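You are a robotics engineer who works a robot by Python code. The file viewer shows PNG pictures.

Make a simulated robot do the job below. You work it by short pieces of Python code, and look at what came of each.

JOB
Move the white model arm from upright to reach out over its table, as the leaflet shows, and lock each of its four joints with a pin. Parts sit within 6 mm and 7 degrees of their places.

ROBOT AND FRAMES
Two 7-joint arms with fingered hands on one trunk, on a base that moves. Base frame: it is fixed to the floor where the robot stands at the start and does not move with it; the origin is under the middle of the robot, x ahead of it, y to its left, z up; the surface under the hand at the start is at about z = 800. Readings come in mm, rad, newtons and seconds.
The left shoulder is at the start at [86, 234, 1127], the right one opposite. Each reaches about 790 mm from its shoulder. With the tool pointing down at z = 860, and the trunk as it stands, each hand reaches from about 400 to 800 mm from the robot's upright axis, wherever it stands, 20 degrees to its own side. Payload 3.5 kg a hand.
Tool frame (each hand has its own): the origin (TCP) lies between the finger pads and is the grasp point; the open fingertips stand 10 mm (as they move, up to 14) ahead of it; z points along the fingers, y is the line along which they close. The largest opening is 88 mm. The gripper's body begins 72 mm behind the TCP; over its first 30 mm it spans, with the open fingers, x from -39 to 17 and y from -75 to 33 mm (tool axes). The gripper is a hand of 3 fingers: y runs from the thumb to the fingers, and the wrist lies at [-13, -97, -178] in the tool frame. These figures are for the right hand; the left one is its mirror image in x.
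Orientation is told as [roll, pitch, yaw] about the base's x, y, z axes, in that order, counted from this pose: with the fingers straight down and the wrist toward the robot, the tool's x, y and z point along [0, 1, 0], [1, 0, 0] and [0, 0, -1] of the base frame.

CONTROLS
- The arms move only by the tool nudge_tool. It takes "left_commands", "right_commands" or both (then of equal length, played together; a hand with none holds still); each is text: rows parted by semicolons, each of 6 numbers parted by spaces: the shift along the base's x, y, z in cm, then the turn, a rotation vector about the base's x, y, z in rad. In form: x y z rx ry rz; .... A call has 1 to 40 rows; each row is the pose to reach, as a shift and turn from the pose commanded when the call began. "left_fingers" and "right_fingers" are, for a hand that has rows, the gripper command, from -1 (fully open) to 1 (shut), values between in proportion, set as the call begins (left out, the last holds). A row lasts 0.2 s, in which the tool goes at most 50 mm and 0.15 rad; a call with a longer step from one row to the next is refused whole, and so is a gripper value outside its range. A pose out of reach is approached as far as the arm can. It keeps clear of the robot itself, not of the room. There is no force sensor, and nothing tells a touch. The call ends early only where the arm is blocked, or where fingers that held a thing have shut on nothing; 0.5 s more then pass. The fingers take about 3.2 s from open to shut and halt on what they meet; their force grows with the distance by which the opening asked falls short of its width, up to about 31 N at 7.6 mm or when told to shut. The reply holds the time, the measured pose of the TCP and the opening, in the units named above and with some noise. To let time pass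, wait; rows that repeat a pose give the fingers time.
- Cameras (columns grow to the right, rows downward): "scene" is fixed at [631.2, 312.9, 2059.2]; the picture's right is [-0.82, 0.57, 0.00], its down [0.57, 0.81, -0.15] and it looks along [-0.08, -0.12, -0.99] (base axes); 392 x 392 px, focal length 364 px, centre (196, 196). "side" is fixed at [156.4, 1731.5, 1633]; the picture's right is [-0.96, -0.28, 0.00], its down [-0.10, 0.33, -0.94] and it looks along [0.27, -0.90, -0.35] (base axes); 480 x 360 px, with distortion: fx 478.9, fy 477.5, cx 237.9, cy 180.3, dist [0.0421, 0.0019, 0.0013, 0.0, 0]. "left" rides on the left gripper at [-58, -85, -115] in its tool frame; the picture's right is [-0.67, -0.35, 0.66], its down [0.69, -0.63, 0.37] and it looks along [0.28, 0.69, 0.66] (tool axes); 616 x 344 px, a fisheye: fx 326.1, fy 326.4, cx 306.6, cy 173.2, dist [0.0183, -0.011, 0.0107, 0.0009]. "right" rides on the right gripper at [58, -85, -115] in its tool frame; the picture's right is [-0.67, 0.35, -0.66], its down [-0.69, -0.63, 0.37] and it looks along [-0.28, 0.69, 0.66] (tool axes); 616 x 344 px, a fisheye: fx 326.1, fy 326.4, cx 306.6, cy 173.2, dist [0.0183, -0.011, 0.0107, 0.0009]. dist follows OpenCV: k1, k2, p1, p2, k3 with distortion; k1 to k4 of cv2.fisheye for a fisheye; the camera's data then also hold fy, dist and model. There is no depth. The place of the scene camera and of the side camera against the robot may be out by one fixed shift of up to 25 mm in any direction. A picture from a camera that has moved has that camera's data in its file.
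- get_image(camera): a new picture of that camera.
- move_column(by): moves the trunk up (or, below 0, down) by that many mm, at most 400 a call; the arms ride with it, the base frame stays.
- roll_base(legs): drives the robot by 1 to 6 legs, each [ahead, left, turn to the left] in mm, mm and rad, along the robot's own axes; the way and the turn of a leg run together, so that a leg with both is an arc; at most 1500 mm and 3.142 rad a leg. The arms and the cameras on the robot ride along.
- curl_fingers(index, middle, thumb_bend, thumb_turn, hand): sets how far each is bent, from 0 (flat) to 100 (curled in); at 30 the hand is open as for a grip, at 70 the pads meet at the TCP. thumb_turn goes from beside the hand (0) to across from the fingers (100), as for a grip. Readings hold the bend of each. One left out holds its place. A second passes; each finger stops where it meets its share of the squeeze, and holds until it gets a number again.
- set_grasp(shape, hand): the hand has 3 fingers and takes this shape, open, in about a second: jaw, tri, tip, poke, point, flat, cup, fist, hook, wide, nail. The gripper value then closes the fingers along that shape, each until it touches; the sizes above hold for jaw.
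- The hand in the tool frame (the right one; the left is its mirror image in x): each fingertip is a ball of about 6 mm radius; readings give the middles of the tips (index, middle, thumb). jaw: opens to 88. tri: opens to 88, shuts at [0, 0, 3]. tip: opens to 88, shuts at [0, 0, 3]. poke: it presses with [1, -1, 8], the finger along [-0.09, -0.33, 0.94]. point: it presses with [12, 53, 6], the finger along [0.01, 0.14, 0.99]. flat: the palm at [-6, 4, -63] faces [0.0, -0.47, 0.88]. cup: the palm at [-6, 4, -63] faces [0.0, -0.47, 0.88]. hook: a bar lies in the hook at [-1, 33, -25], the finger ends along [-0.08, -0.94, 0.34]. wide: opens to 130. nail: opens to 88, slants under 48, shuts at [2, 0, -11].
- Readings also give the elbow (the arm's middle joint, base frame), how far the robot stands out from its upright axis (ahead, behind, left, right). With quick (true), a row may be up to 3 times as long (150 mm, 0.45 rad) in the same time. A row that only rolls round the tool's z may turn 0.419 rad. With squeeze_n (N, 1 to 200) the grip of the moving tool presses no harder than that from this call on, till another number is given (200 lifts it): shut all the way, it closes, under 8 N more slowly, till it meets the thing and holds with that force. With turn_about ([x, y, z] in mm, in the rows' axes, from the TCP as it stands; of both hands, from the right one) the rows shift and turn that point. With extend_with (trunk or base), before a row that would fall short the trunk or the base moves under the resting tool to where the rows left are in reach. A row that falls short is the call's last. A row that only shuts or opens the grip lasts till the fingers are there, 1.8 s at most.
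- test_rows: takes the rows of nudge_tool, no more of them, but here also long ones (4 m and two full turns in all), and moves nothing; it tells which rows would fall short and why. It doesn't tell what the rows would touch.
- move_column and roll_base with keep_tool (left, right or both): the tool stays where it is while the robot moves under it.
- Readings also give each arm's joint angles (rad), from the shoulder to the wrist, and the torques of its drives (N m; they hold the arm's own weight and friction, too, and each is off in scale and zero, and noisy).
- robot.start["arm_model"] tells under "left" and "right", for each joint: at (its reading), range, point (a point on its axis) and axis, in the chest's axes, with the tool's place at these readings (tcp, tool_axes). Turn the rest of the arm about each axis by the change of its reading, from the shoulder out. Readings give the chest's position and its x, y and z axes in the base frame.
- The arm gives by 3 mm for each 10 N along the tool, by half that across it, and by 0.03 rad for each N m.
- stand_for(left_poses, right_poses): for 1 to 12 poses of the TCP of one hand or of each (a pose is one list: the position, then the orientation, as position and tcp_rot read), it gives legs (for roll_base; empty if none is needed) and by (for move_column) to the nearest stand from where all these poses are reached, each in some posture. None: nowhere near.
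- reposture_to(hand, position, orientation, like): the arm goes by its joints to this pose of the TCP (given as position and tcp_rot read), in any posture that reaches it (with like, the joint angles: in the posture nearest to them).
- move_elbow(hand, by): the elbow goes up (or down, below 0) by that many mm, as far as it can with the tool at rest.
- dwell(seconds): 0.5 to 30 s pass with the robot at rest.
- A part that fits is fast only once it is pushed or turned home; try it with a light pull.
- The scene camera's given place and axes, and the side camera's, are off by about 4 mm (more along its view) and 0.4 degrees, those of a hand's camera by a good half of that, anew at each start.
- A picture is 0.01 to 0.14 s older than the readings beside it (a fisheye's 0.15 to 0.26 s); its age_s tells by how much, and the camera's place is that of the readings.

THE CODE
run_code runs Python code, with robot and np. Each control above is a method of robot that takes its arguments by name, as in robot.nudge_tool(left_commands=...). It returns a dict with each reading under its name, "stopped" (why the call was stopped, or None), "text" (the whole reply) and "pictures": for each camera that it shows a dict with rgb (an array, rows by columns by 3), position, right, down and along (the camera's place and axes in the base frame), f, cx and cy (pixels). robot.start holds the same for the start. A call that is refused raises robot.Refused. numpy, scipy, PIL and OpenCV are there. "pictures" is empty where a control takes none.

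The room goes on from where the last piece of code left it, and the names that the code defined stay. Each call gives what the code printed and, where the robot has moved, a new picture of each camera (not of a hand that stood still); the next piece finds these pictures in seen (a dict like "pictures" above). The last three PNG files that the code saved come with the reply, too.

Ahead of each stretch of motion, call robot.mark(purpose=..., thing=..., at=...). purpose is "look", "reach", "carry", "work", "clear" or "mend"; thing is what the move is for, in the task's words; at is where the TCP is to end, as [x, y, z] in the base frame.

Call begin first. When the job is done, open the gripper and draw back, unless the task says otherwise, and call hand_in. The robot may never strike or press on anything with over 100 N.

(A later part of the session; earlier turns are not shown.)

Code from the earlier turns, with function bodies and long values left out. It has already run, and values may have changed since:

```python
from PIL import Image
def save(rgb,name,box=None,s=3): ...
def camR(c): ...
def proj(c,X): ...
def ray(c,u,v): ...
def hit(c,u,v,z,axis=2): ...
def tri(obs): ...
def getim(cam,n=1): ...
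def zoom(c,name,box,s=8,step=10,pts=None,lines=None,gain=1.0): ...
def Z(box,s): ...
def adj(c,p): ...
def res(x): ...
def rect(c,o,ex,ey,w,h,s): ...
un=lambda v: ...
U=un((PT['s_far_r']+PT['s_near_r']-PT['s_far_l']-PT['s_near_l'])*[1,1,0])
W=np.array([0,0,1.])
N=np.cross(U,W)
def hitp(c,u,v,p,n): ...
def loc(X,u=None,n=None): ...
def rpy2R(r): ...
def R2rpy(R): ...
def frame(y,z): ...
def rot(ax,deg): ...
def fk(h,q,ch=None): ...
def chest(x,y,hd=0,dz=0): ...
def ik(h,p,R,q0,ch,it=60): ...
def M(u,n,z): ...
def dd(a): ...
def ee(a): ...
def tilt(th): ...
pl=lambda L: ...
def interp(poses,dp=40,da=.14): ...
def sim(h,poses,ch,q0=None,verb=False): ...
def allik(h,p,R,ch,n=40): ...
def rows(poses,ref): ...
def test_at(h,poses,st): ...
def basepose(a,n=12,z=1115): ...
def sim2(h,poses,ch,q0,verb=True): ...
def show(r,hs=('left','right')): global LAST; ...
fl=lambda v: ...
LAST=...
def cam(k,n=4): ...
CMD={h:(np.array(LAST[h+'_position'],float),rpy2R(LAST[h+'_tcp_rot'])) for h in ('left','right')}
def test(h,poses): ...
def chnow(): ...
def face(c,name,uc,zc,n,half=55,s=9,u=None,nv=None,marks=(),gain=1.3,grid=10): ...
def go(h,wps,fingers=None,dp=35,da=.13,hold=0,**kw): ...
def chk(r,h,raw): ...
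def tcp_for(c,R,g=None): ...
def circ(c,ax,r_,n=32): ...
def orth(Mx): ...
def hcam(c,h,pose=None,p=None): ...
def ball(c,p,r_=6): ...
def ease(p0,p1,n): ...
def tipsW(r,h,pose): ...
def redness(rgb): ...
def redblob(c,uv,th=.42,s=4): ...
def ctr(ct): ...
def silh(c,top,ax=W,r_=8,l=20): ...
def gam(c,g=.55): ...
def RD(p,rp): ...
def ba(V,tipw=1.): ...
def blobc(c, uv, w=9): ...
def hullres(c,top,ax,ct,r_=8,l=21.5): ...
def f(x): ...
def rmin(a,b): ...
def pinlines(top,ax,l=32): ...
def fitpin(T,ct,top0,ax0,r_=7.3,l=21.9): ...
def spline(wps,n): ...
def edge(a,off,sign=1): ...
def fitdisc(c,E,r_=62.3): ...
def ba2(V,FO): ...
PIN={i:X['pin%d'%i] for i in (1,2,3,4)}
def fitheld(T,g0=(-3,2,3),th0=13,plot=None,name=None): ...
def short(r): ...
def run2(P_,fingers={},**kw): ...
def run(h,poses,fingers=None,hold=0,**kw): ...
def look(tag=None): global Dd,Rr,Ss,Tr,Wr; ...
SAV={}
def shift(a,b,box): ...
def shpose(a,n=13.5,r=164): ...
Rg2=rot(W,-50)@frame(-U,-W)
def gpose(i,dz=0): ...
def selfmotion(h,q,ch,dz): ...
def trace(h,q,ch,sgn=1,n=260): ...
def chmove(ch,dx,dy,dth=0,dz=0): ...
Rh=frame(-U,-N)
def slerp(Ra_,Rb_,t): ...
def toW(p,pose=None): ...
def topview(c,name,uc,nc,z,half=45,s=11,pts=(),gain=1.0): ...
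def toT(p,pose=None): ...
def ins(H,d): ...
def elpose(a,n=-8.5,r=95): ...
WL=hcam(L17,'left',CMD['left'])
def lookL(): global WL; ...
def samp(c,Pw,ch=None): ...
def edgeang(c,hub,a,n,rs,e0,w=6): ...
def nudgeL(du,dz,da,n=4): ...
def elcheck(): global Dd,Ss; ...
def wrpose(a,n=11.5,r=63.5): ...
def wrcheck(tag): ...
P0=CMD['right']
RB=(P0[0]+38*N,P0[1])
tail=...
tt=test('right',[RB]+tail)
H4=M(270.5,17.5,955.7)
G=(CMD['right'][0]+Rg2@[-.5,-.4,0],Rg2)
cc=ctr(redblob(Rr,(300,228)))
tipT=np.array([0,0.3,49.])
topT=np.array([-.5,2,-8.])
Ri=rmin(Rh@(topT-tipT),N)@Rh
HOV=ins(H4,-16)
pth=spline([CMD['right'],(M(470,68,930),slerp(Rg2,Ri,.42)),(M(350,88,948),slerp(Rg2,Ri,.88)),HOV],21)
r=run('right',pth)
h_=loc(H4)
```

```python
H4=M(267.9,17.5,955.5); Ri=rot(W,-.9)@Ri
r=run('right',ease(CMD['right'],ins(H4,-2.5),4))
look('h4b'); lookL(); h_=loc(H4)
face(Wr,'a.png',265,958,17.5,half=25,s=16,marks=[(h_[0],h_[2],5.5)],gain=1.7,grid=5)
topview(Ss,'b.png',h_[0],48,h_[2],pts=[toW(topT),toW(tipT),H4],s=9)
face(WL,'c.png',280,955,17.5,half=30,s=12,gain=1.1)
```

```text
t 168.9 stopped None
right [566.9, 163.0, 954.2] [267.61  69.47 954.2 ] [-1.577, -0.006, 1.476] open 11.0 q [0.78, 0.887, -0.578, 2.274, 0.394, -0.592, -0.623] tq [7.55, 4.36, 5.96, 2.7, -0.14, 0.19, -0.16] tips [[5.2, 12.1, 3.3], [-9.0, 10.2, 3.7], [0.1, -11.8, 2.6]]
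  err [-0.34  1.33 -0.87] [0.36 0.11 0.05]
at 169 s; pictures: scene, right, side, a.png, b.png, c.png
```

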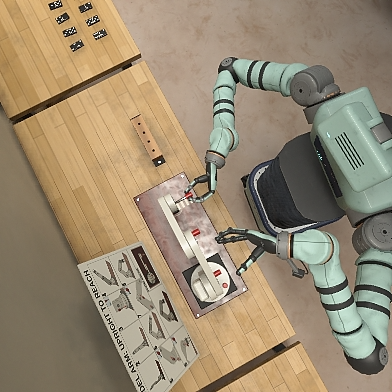

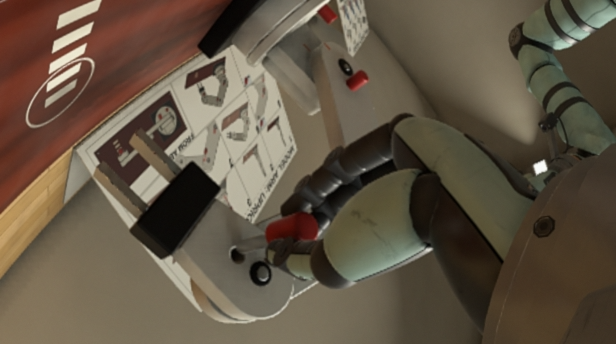

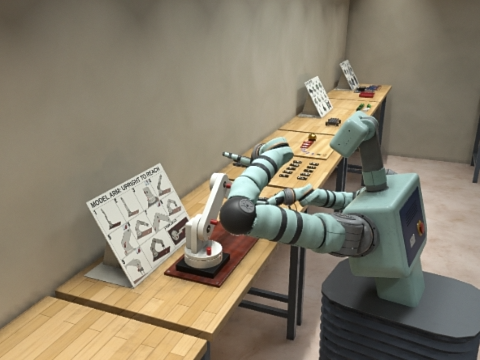

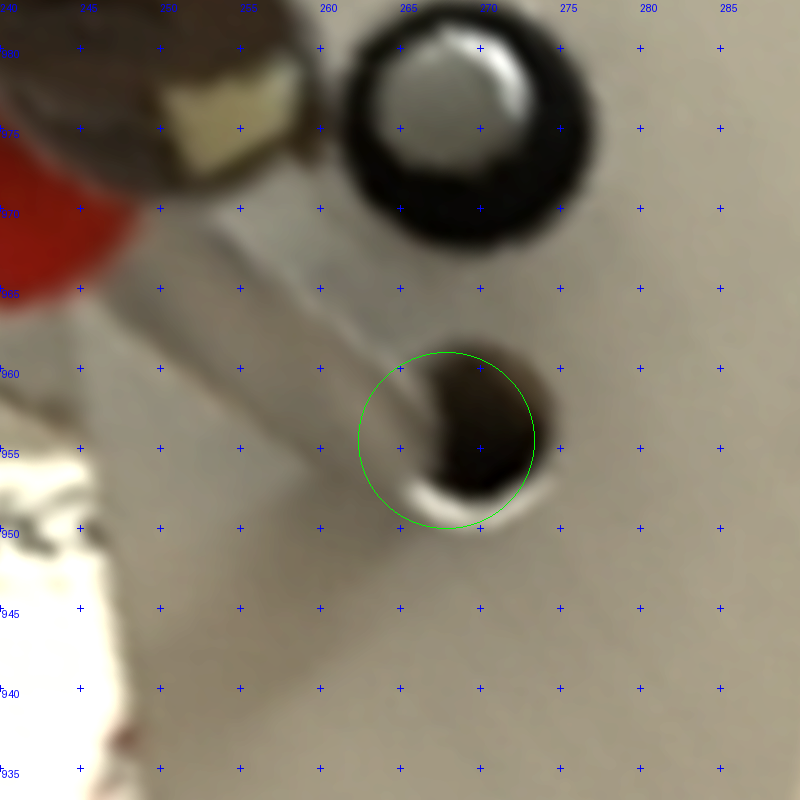

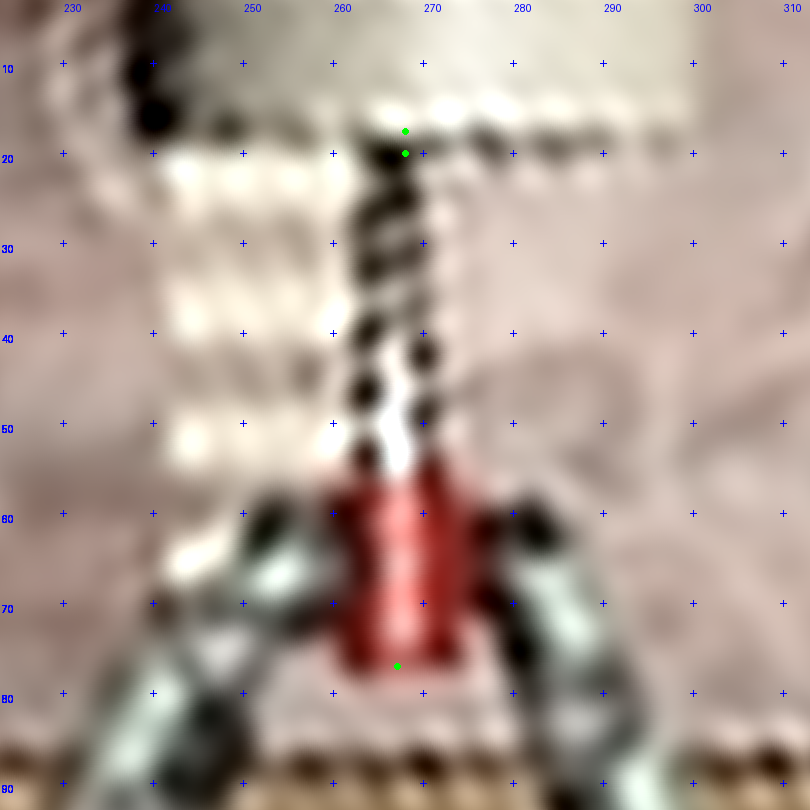

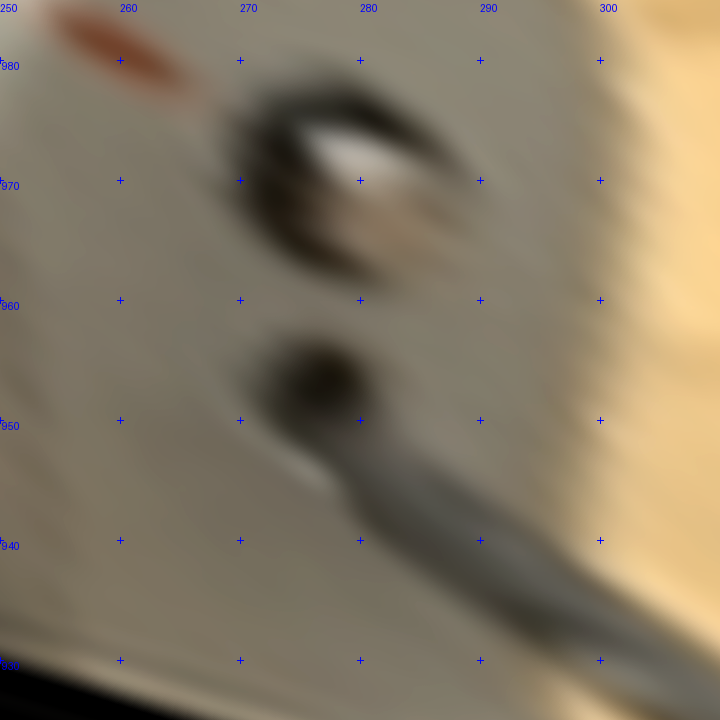

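```python
H4=M(270.3,17.5,956.4)
r=run('right',[ins(H4-1.0*U-.4*W,-2.2),ins(H4,-1.5),ins(H4,-.3),ins(H4,1)])
look('h4c'); lookL(); h_=loc(H4)
face(Wr,'a.png',265,958,17.5,half=25,s=16,marks=[(h_[0],h_[2],5.5)],gain=1.7,grid=5)
topview(Ss,'b.png',h_[0],48,h_[2],pts=[toW(topT),toW(tipT),H4],s=9)
face(WL,'c.png',280,955,17.5,half=30,s=12,gain=1.1)
```

```text
t 170.2 stopped None
right [570.0, 159.1, 956.9] [271.15  65.96 956.9 ] [-1.577, -0.006, 1.476] open 11.3 q [0.787, 0.895, -0.578, 2.262, 0.4, -0.578, -0.625] tq [8.37, 3.44, 5.72, 2.32, -0.14, 0.21, -0.16] tips [[5.5, 12.2, 3.8], [-9.0, 10.2, 3.7], [-0.3, -12.3, 1.9]]
  err [-0.46  0.2   0.93] [0.36 0.11 0.05]
at 170 s; pictures: scene, right, side, a.png, b.png, c.png
```

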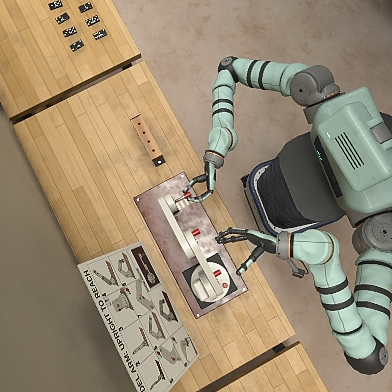

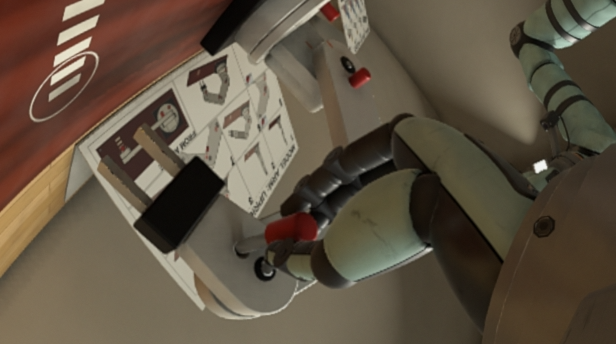

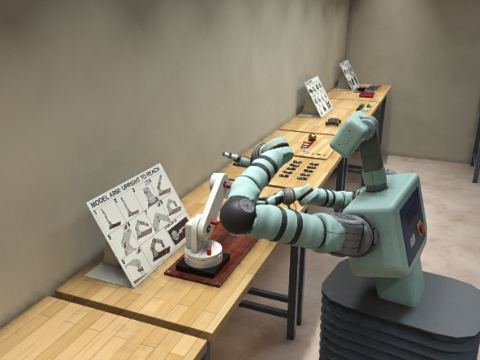

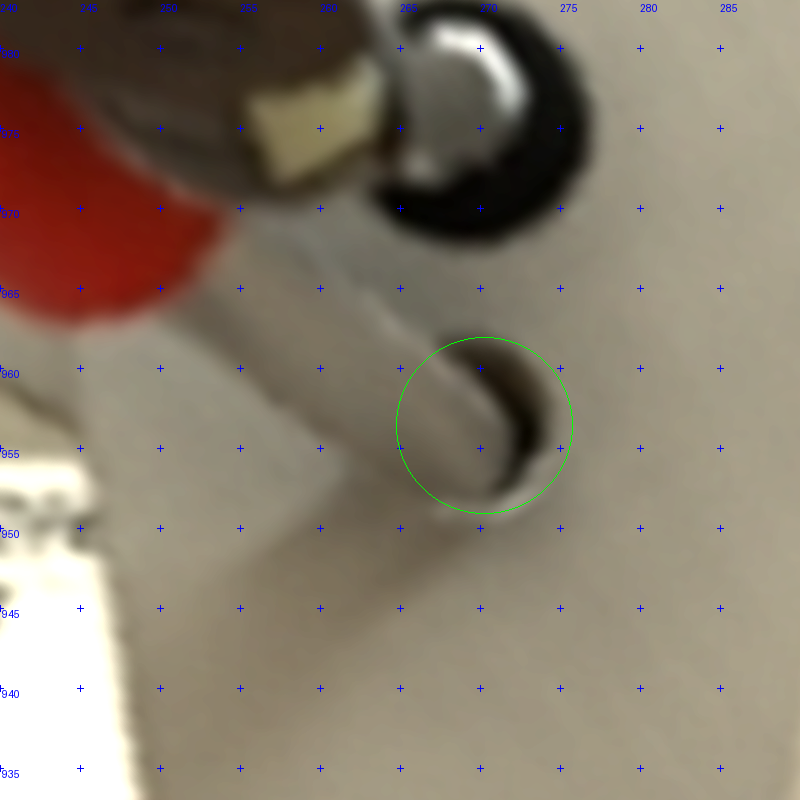

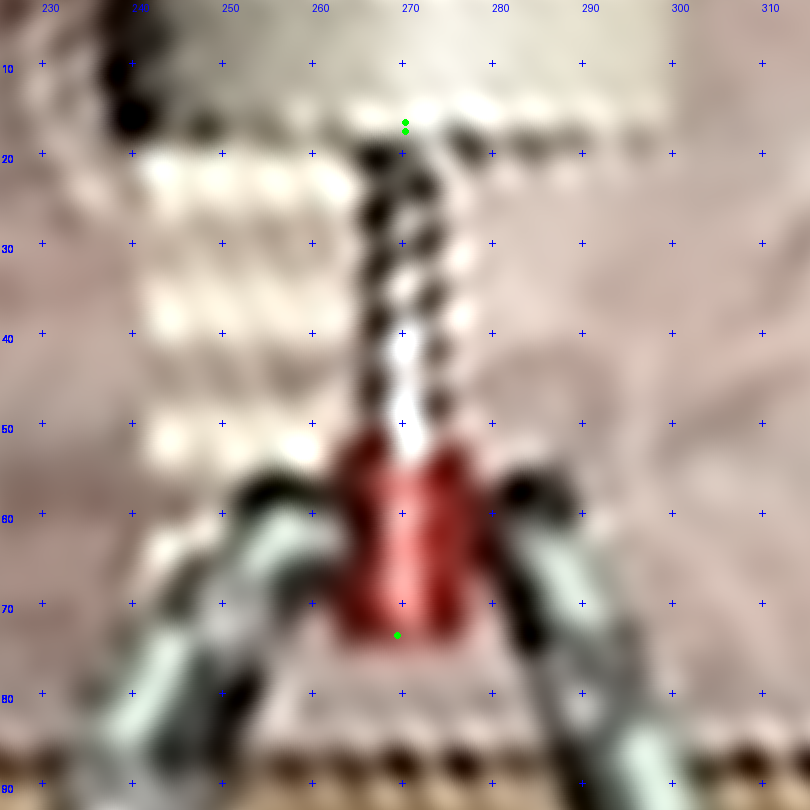

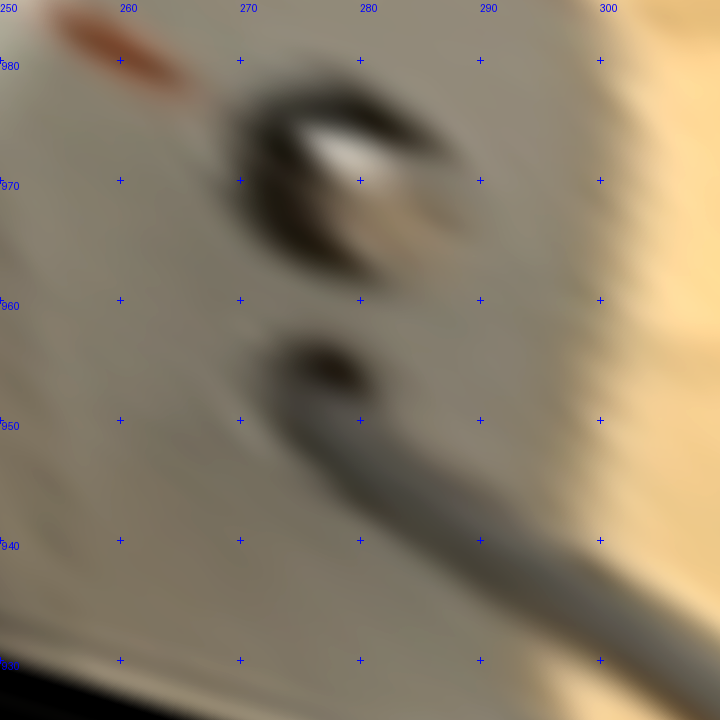

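```python
H4=M(270.2,17.5,957.3)
r=run('right',[ins(H4-.6*U*min(d/20,1),d) for d in (1.5,3,5.5,9,13,16,19,22,25,28)])
look('h4d'); sft=shift(SAV['h4c'][0],Rr,(285,214,316,234))[0]; lag=(np.array(r['right_position'])-CMD['right'][0])@N; print(sft,lag)
topview(Ss,'a.png',h_[0],40,h_[2],pts=[toW(topT),H4],s=9)
zoom(gam(Wr,.6),'b.png',(210,195,335,280),7,lines=[circ(H4,N,5.5)])
```

```text
t 172.7 stopped None
right [597.9, 154.9, 956.9] [272.27  37.77 956.9 ] [-1.577, -0.006, 1.476] open 9.3 q [0.862, 0.887, -0.613, 2.157, 0.417, -0.518, -0.648] tq [9.57, 4.5, 6.69, 1.97, -0.26, 0.21, -0.17] tips [[5.8, 11.1, 3.7], [-9.1, 8.8, 3.2], [-0.1, -11.7, 3.3]]
  err [ 0.53 -1.75  0.03] [0.36 0.11 0.05]
[ 0.07 -0.5 ] -0.7165086449458513
at 173 s; pictures: scene, right, side, a.png, b.png
```

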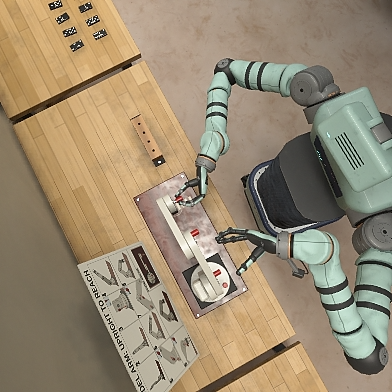

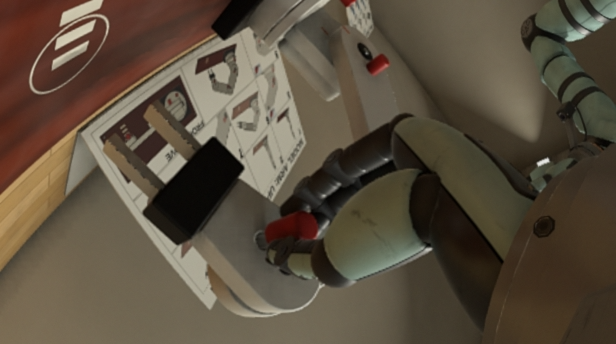

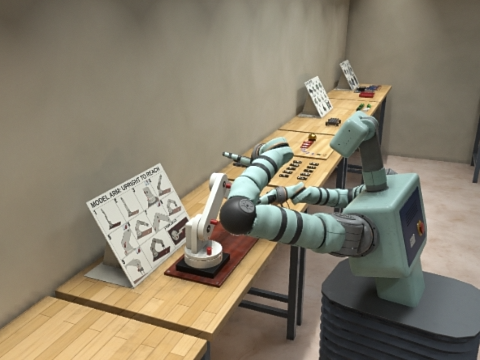

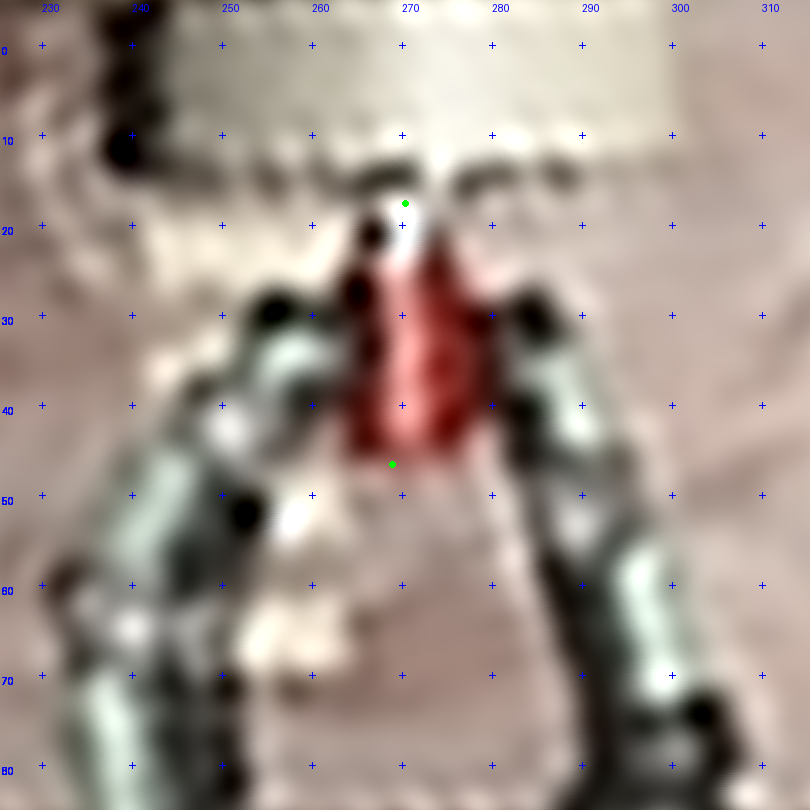

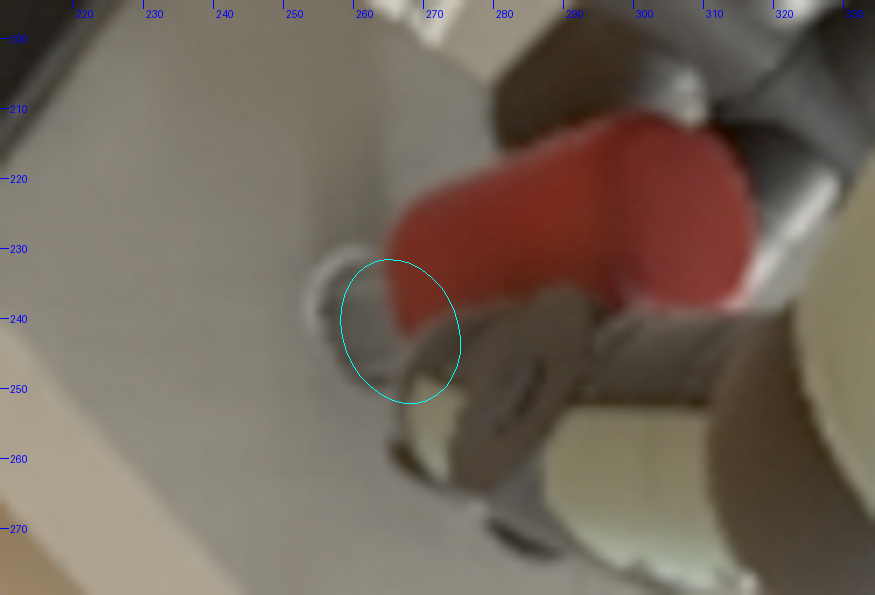

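```python
H4=M(269.5,17.5,957.0); Ri=rot(W,.6)@Ri
robot.mark(purpose='work',thing='fourth pin, press home',at=fl(ins(H4,40)[0]))
r=run('right',[ins(H4,d) for d in (29.5,31.5,34,36,38,39.3,40)])
look('h4e'); lookL(); print(shift(SAV['h4d'][0],Rr,(285,214,316,234)))
topview(Ss,'a.png',h_[0],25,h_[2],pts=[toW(topT),H4],s=9)
zoom(gam(Wr,.6),'b.png',(210,195,335,280),7)
face(WL,'c.png',275,965,12.5,half=40,s=9,gain=1.1)
```

```text
t 175.3 stopped None
right [610.0, 155.3, 957.6] [270.55  25.79 957.6 ] [-1.582, -0.002, 1.485] open 11.2 q [0.895, 0.887, -0.634, 2.11, 0.421, -0.48, -0.665] tq [10.0, 2.99, 6.48, 3.14, -0.16, 0.5, -0.19] tips [[5.0, 11.1, 3.2], [-8.5, 8.4, 2.1], [0.6, -12.8, 2.1]]
  err [0.73 0.38 1.03] [ 0.11 -0.15 -0.04]
(array([ 1.68, -2.52]), 0.964)
at 175 s; pictures: scene, right, side, a.png, b.png, c.png
```

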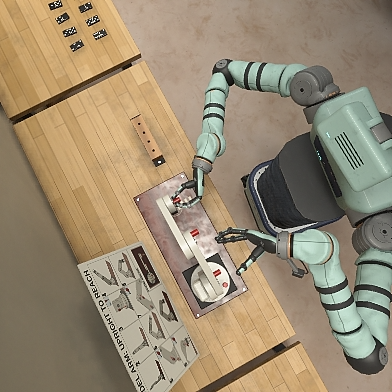

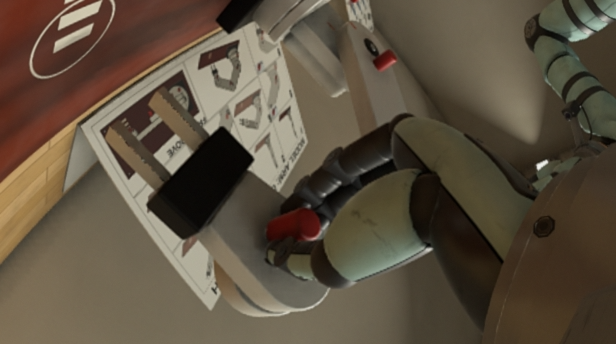

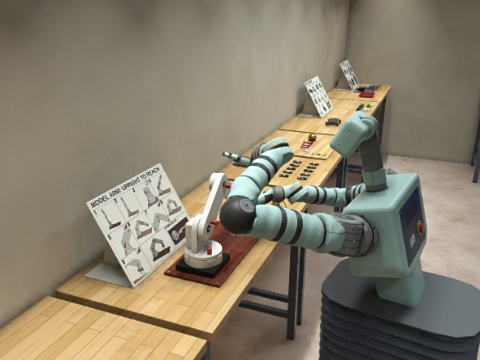

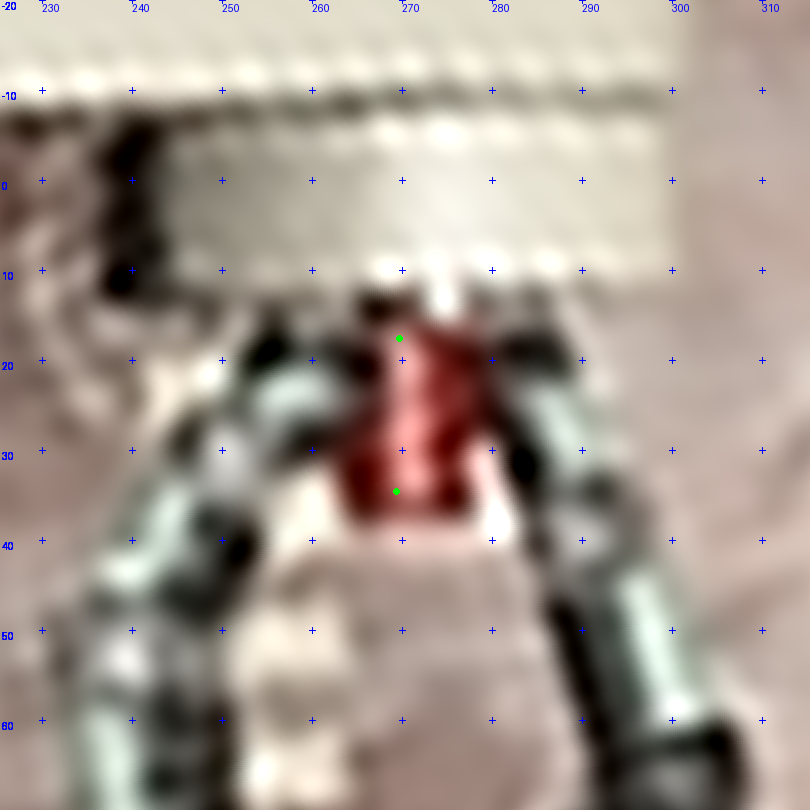

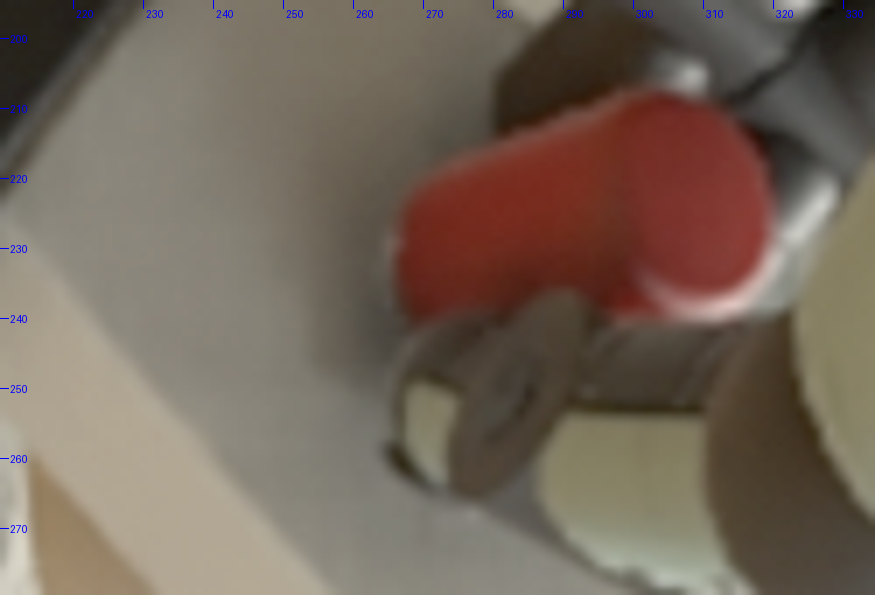

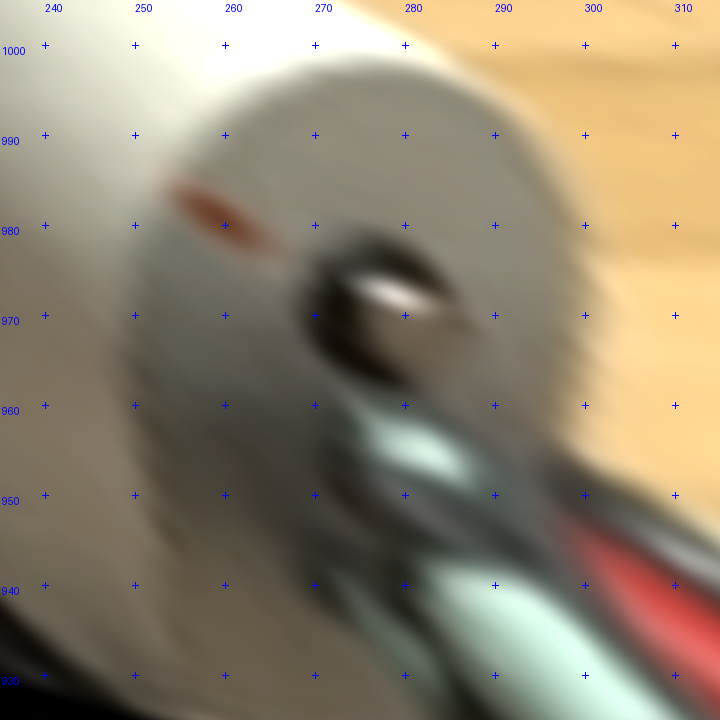

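```python
r=run('right',[ins(H4-.5*U,d) for d in (40,40,40.8,41.8,42.8,43.6)],fingers=0.86,squeeze_n=8)
look('h4f'); lookL(); print(shift(SAV['h4e'][0],Rr,(285,212,316,232)))
topview(Ss,'a.png',h_[0],25,h_[2],pts=[toW(topT),H4],s=9)
zoom(gam(Wr,.6),'b.png',(210,195,335,280),7)
```

```text
t 176.7 stopped None
right [610.2, 154.7, 957.5] [271.12  25.52 957.5 ] [-1.582, -0.002, 1.485] open 8.6 q [0.899, 0.887, -0.637, 2.105, 0.422, -0.478, -0.665] tq [10.91, 2.69, 6.26, 2.95, -0.28, 0.64, -0.22] tips [[5.0, 11.1, 3.2], [-9.0, 6.7, 1.2], [0.2, -11.9, 3.0]]
  err [-2.7  -0.32  0.93] [ 0.11 -0.15 -0.04]
(array([ 0.05, -0.62]), 0.965)
at 177 s; pictures: scene, side, a.png, b.png
```

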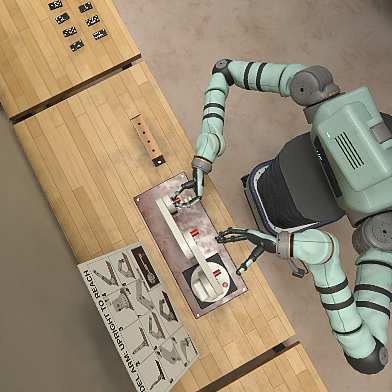

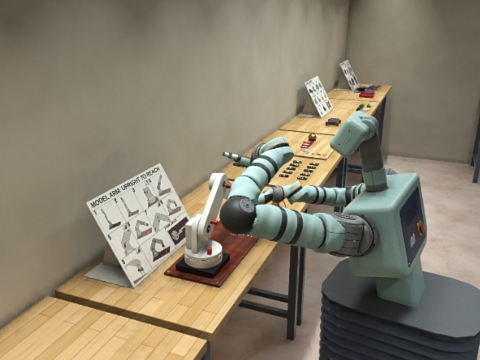

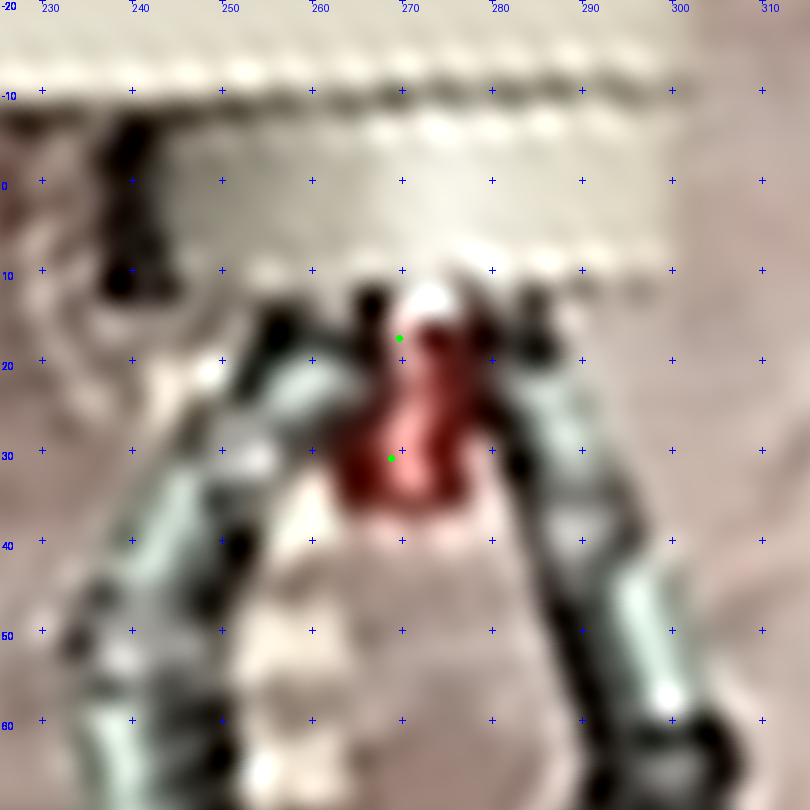

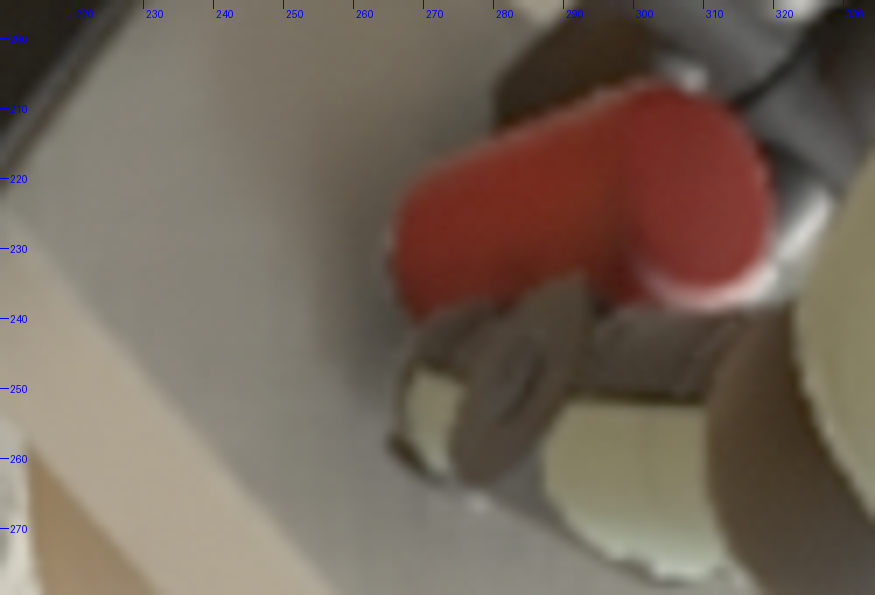

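```python
robot.mark(purpose='clear',thing='fourth pin',at=fl(ins(H4,30)[0]))
r=run('right',[ins(H4-.5*U,d) for d in (42,41,40.5,40,38,34,30)],fingers=-0.2)
look('h4g'); lookL()
topview(Ss,'a.png',h_[0],20,h_[2],pts=[H4],s=10)
face(Wr,'b.png',265,960,12,half=30,s=15,gain=1.8,grid=5)
face(WL,'c.png',285,955,12,half=45,s=9,gain=1.1); print(loc(Wr['position']),loc(WL['position']))
```

```text
t 178.4 stopped None
right [599.8, 155.8, 957.6] [271.17  35.98 957.6 ] [-1.582, -0.002, 1.485] open 53.9 q [0.871, 0.895, -0.621, 2.149, 0.415, -0.499, -0.653] tq [8.92, 4.13, 5.94, 2.12, -0.17, 0.33, -0.17] tips [[5.4, 32.1, 4.7], [-8.5, 32.2, 3.7], [-0.6, -33.0, 2.5]]
  err [ 0.42 -0.71  1.03] [ 0.11 -0.15 -0.04]
[359.41 149.   897.14] [ -36.69  186.02 1170.42]
at 178 s; pictures: scene, right, side, a.png, b.png, c.png
```

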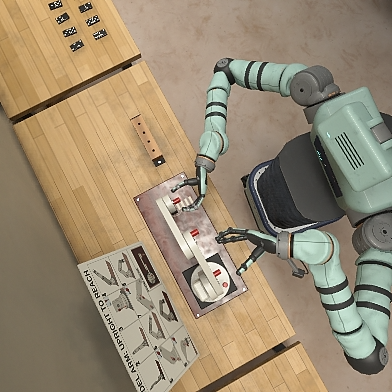

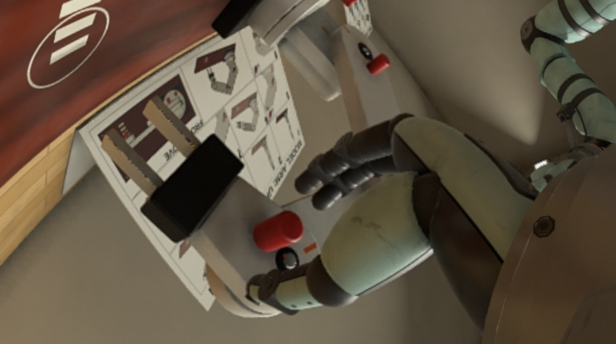

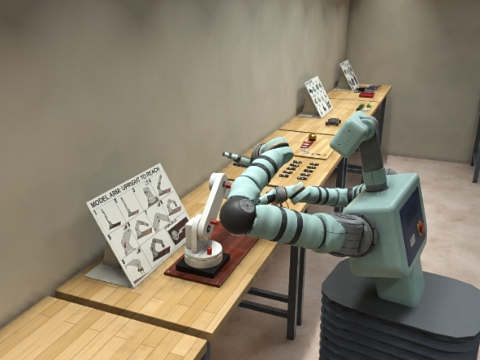

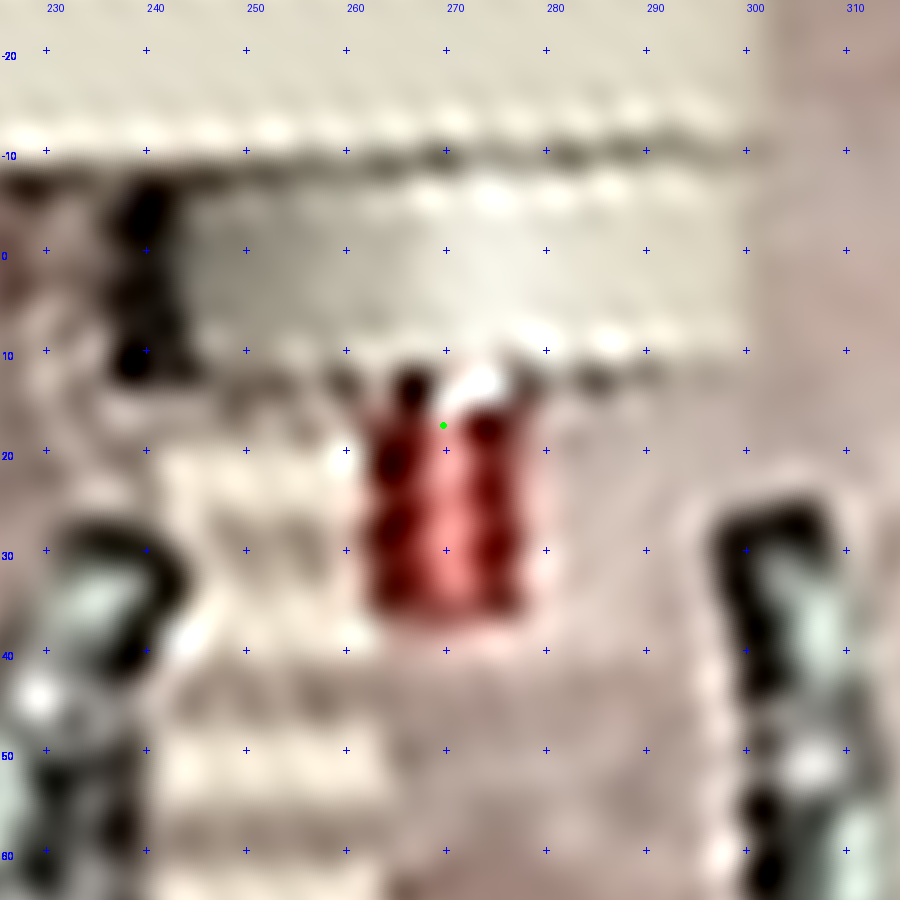

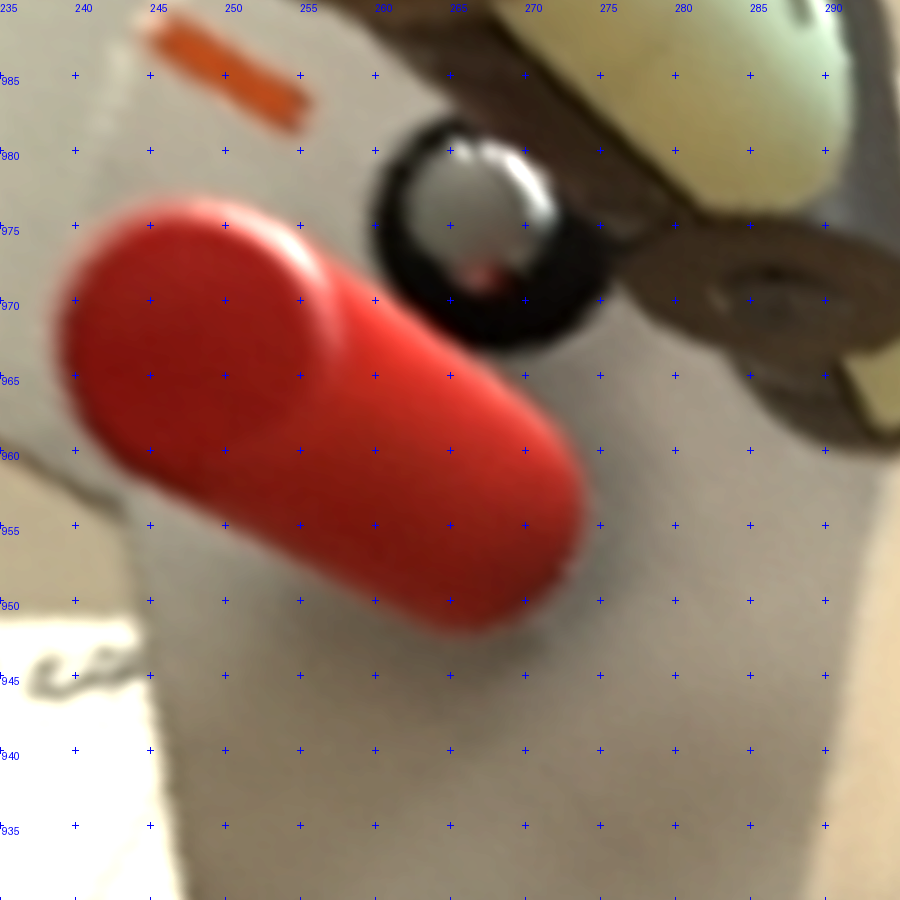

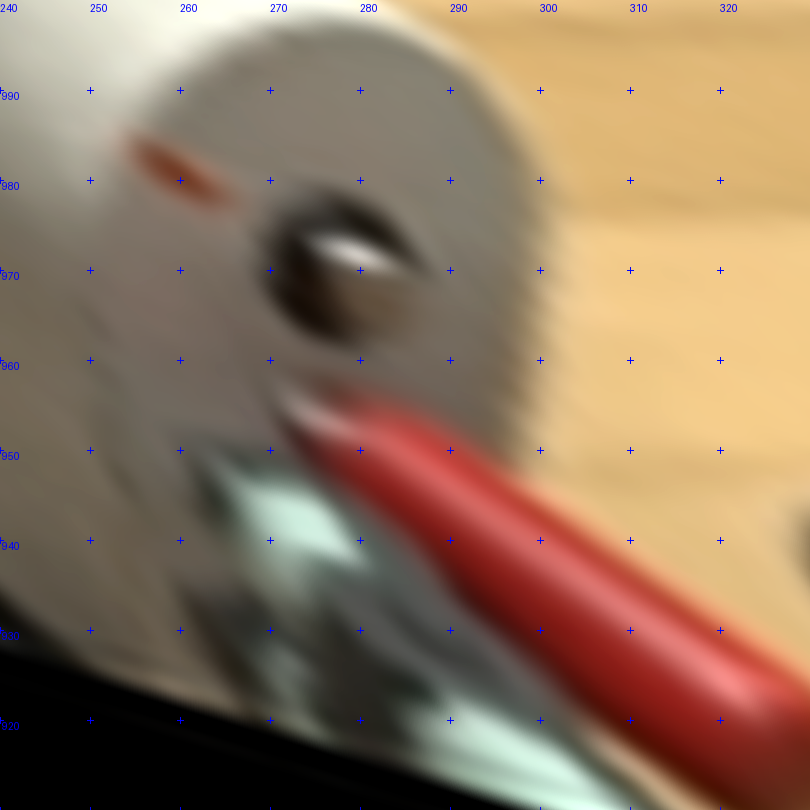

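```python
look('z0')
print(loc(CMD['right'][0]), np.round(CMD['right'][1],3))
print(U,N,H4,loc(H4))
topview(Ss,'a.png',270,20,955,half=45,s=11)
topview(Ss,'b.png',140,0,1000,half=190,s=2.6)
```

```text
[270.5   36.48 956.57] [[ 0.01  0.09  1.  ]
 [-0.    1.   -0.09]
 [-1.   -0.    0.01]]
[-0.11 -0.99  0.  ] [-0.99  0.11  0.  ] [618.35 155.43 957.  ] [269.5  17.5 957. ]
at 178 s; pictures: a.png, b.png
```

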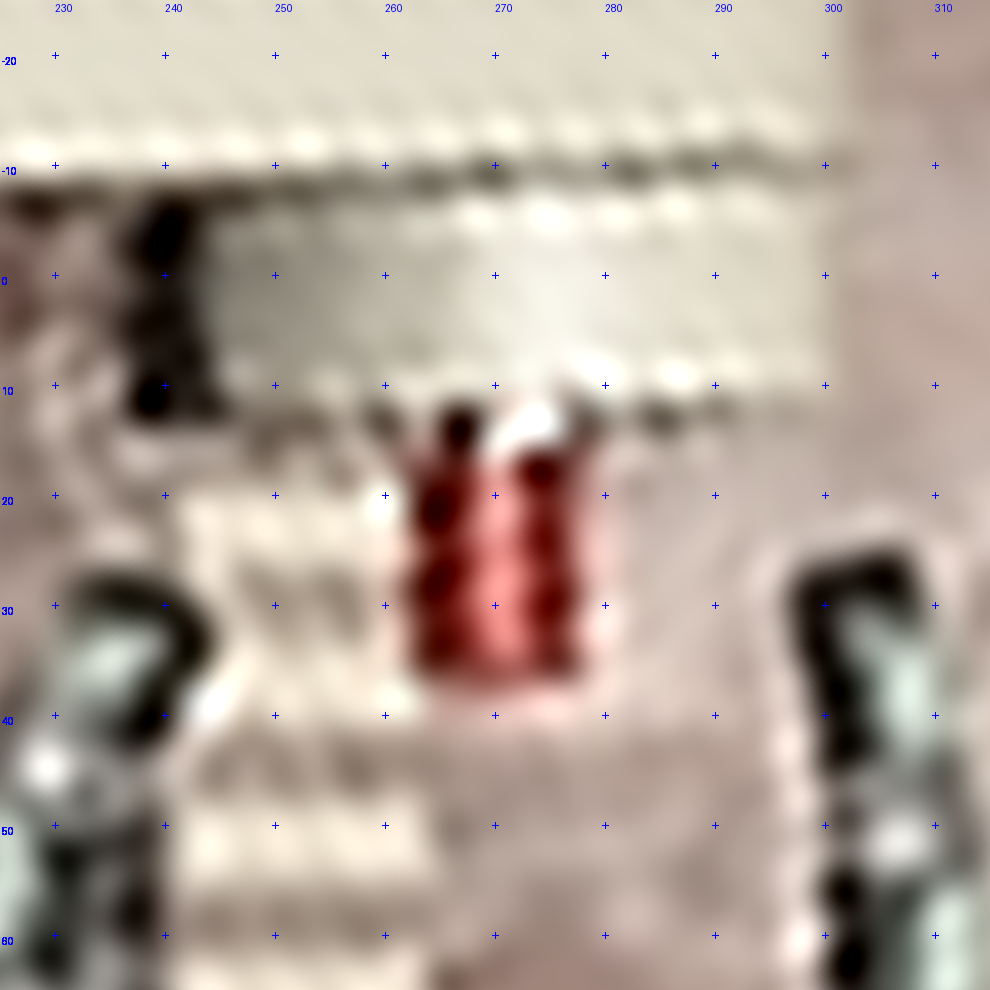

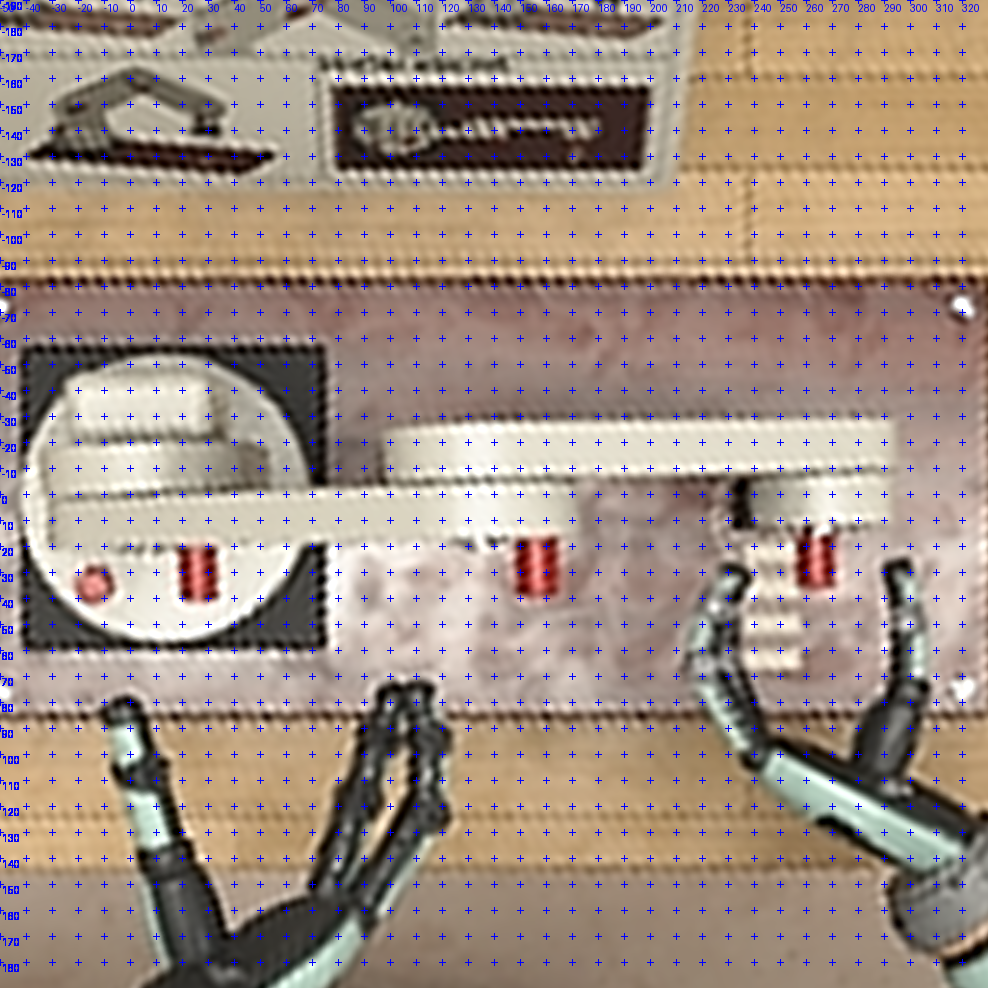

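```python
Image.fromarray(Rr['rgb'].astype(np.uint8)).resize((1232,688),Image.LANCZOS).save('a.png')
Image.fromarray(np.clip(Dd['rgb'],0,255).astype(np.uint8)).resize((1440,1080),Image.LANCZOS).save('b.png')
lookL()
Image.fromarray(np.clip(WL['rgb'],0,255).astype(np.uint8)).resize((1232,688),Image.LANCZOS).save('c.png')
print(tipT)
print({k:v for k,v in LAST.items() if k not in('pictures','text')})
```

```text
[ 0.   0.3 49. ]
{'stopped': None, 't': 178.4, 'left_position': [587.5, 365.2, 1174.8], 'left_tcp_rot': [1.574, 0.561, -1.678], 'left_opening': 88.0, 'left_shape': 'jaw', 'left_bend': [30.0, 30.0, 30.0, 97.0], 'left_fingertips': [[-5.1, 49.4, 2.3], [8.1, 50.3, 3.9], [-0.1, -50.3, 1.6]], 'left_joint angles': [1.899, 1.381, -0.843, 2.335, 1.508, -1.443, -0.433], 'left_joint torques': [9.72, 2.12, 4.75, -2.47, -0.6, 0.01, -0.02], 'left_elbow': [446.2, 735.2, 1158.3], 'right_position': [599.8, 155.8, 957.6], 'right_tcp_rot': [-1.582, -0.002, 1.485], 'right_opening': 53.9, 'right_shape': 'jaw', 'right_bend': [46.0, 46.0, 45.0, 100.0], 'right_fingertips': [[5.4, 32.1, 4.7], [-8.5, 32.2, 3.7], [-0.6, -33.0, 2.5]], 'right_joint angles': [0.871, 0.895, -0.621, 2.149, 0.415, -0.499, -0.653], 'right_joint torques': [8.92, 4.13, 5.94, 2.12, -0.17, 0.33, -0.17], 'right_elbow': [215.5, -119.5, 894.2], "right joints allow a turn about the tool's z of": [1.571, -3.665], 'trunk travel left (down, up)': [-136.0, 319.0], 'robot x, y, heading': [48.7, 372.5, -0.266], 'stands out': [603.0, 236.0, 523.0, 504.0], 'chest position': [102.1, 354.3, 1050.6], 'chest axes': [[0.9309, -0.2485, -0.2677], [0.2579, 0.9662, 0.0], [0.2586, -0.069, 0.9635]]}
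at 178 s; pictures: a.png, b.png, c.png
```

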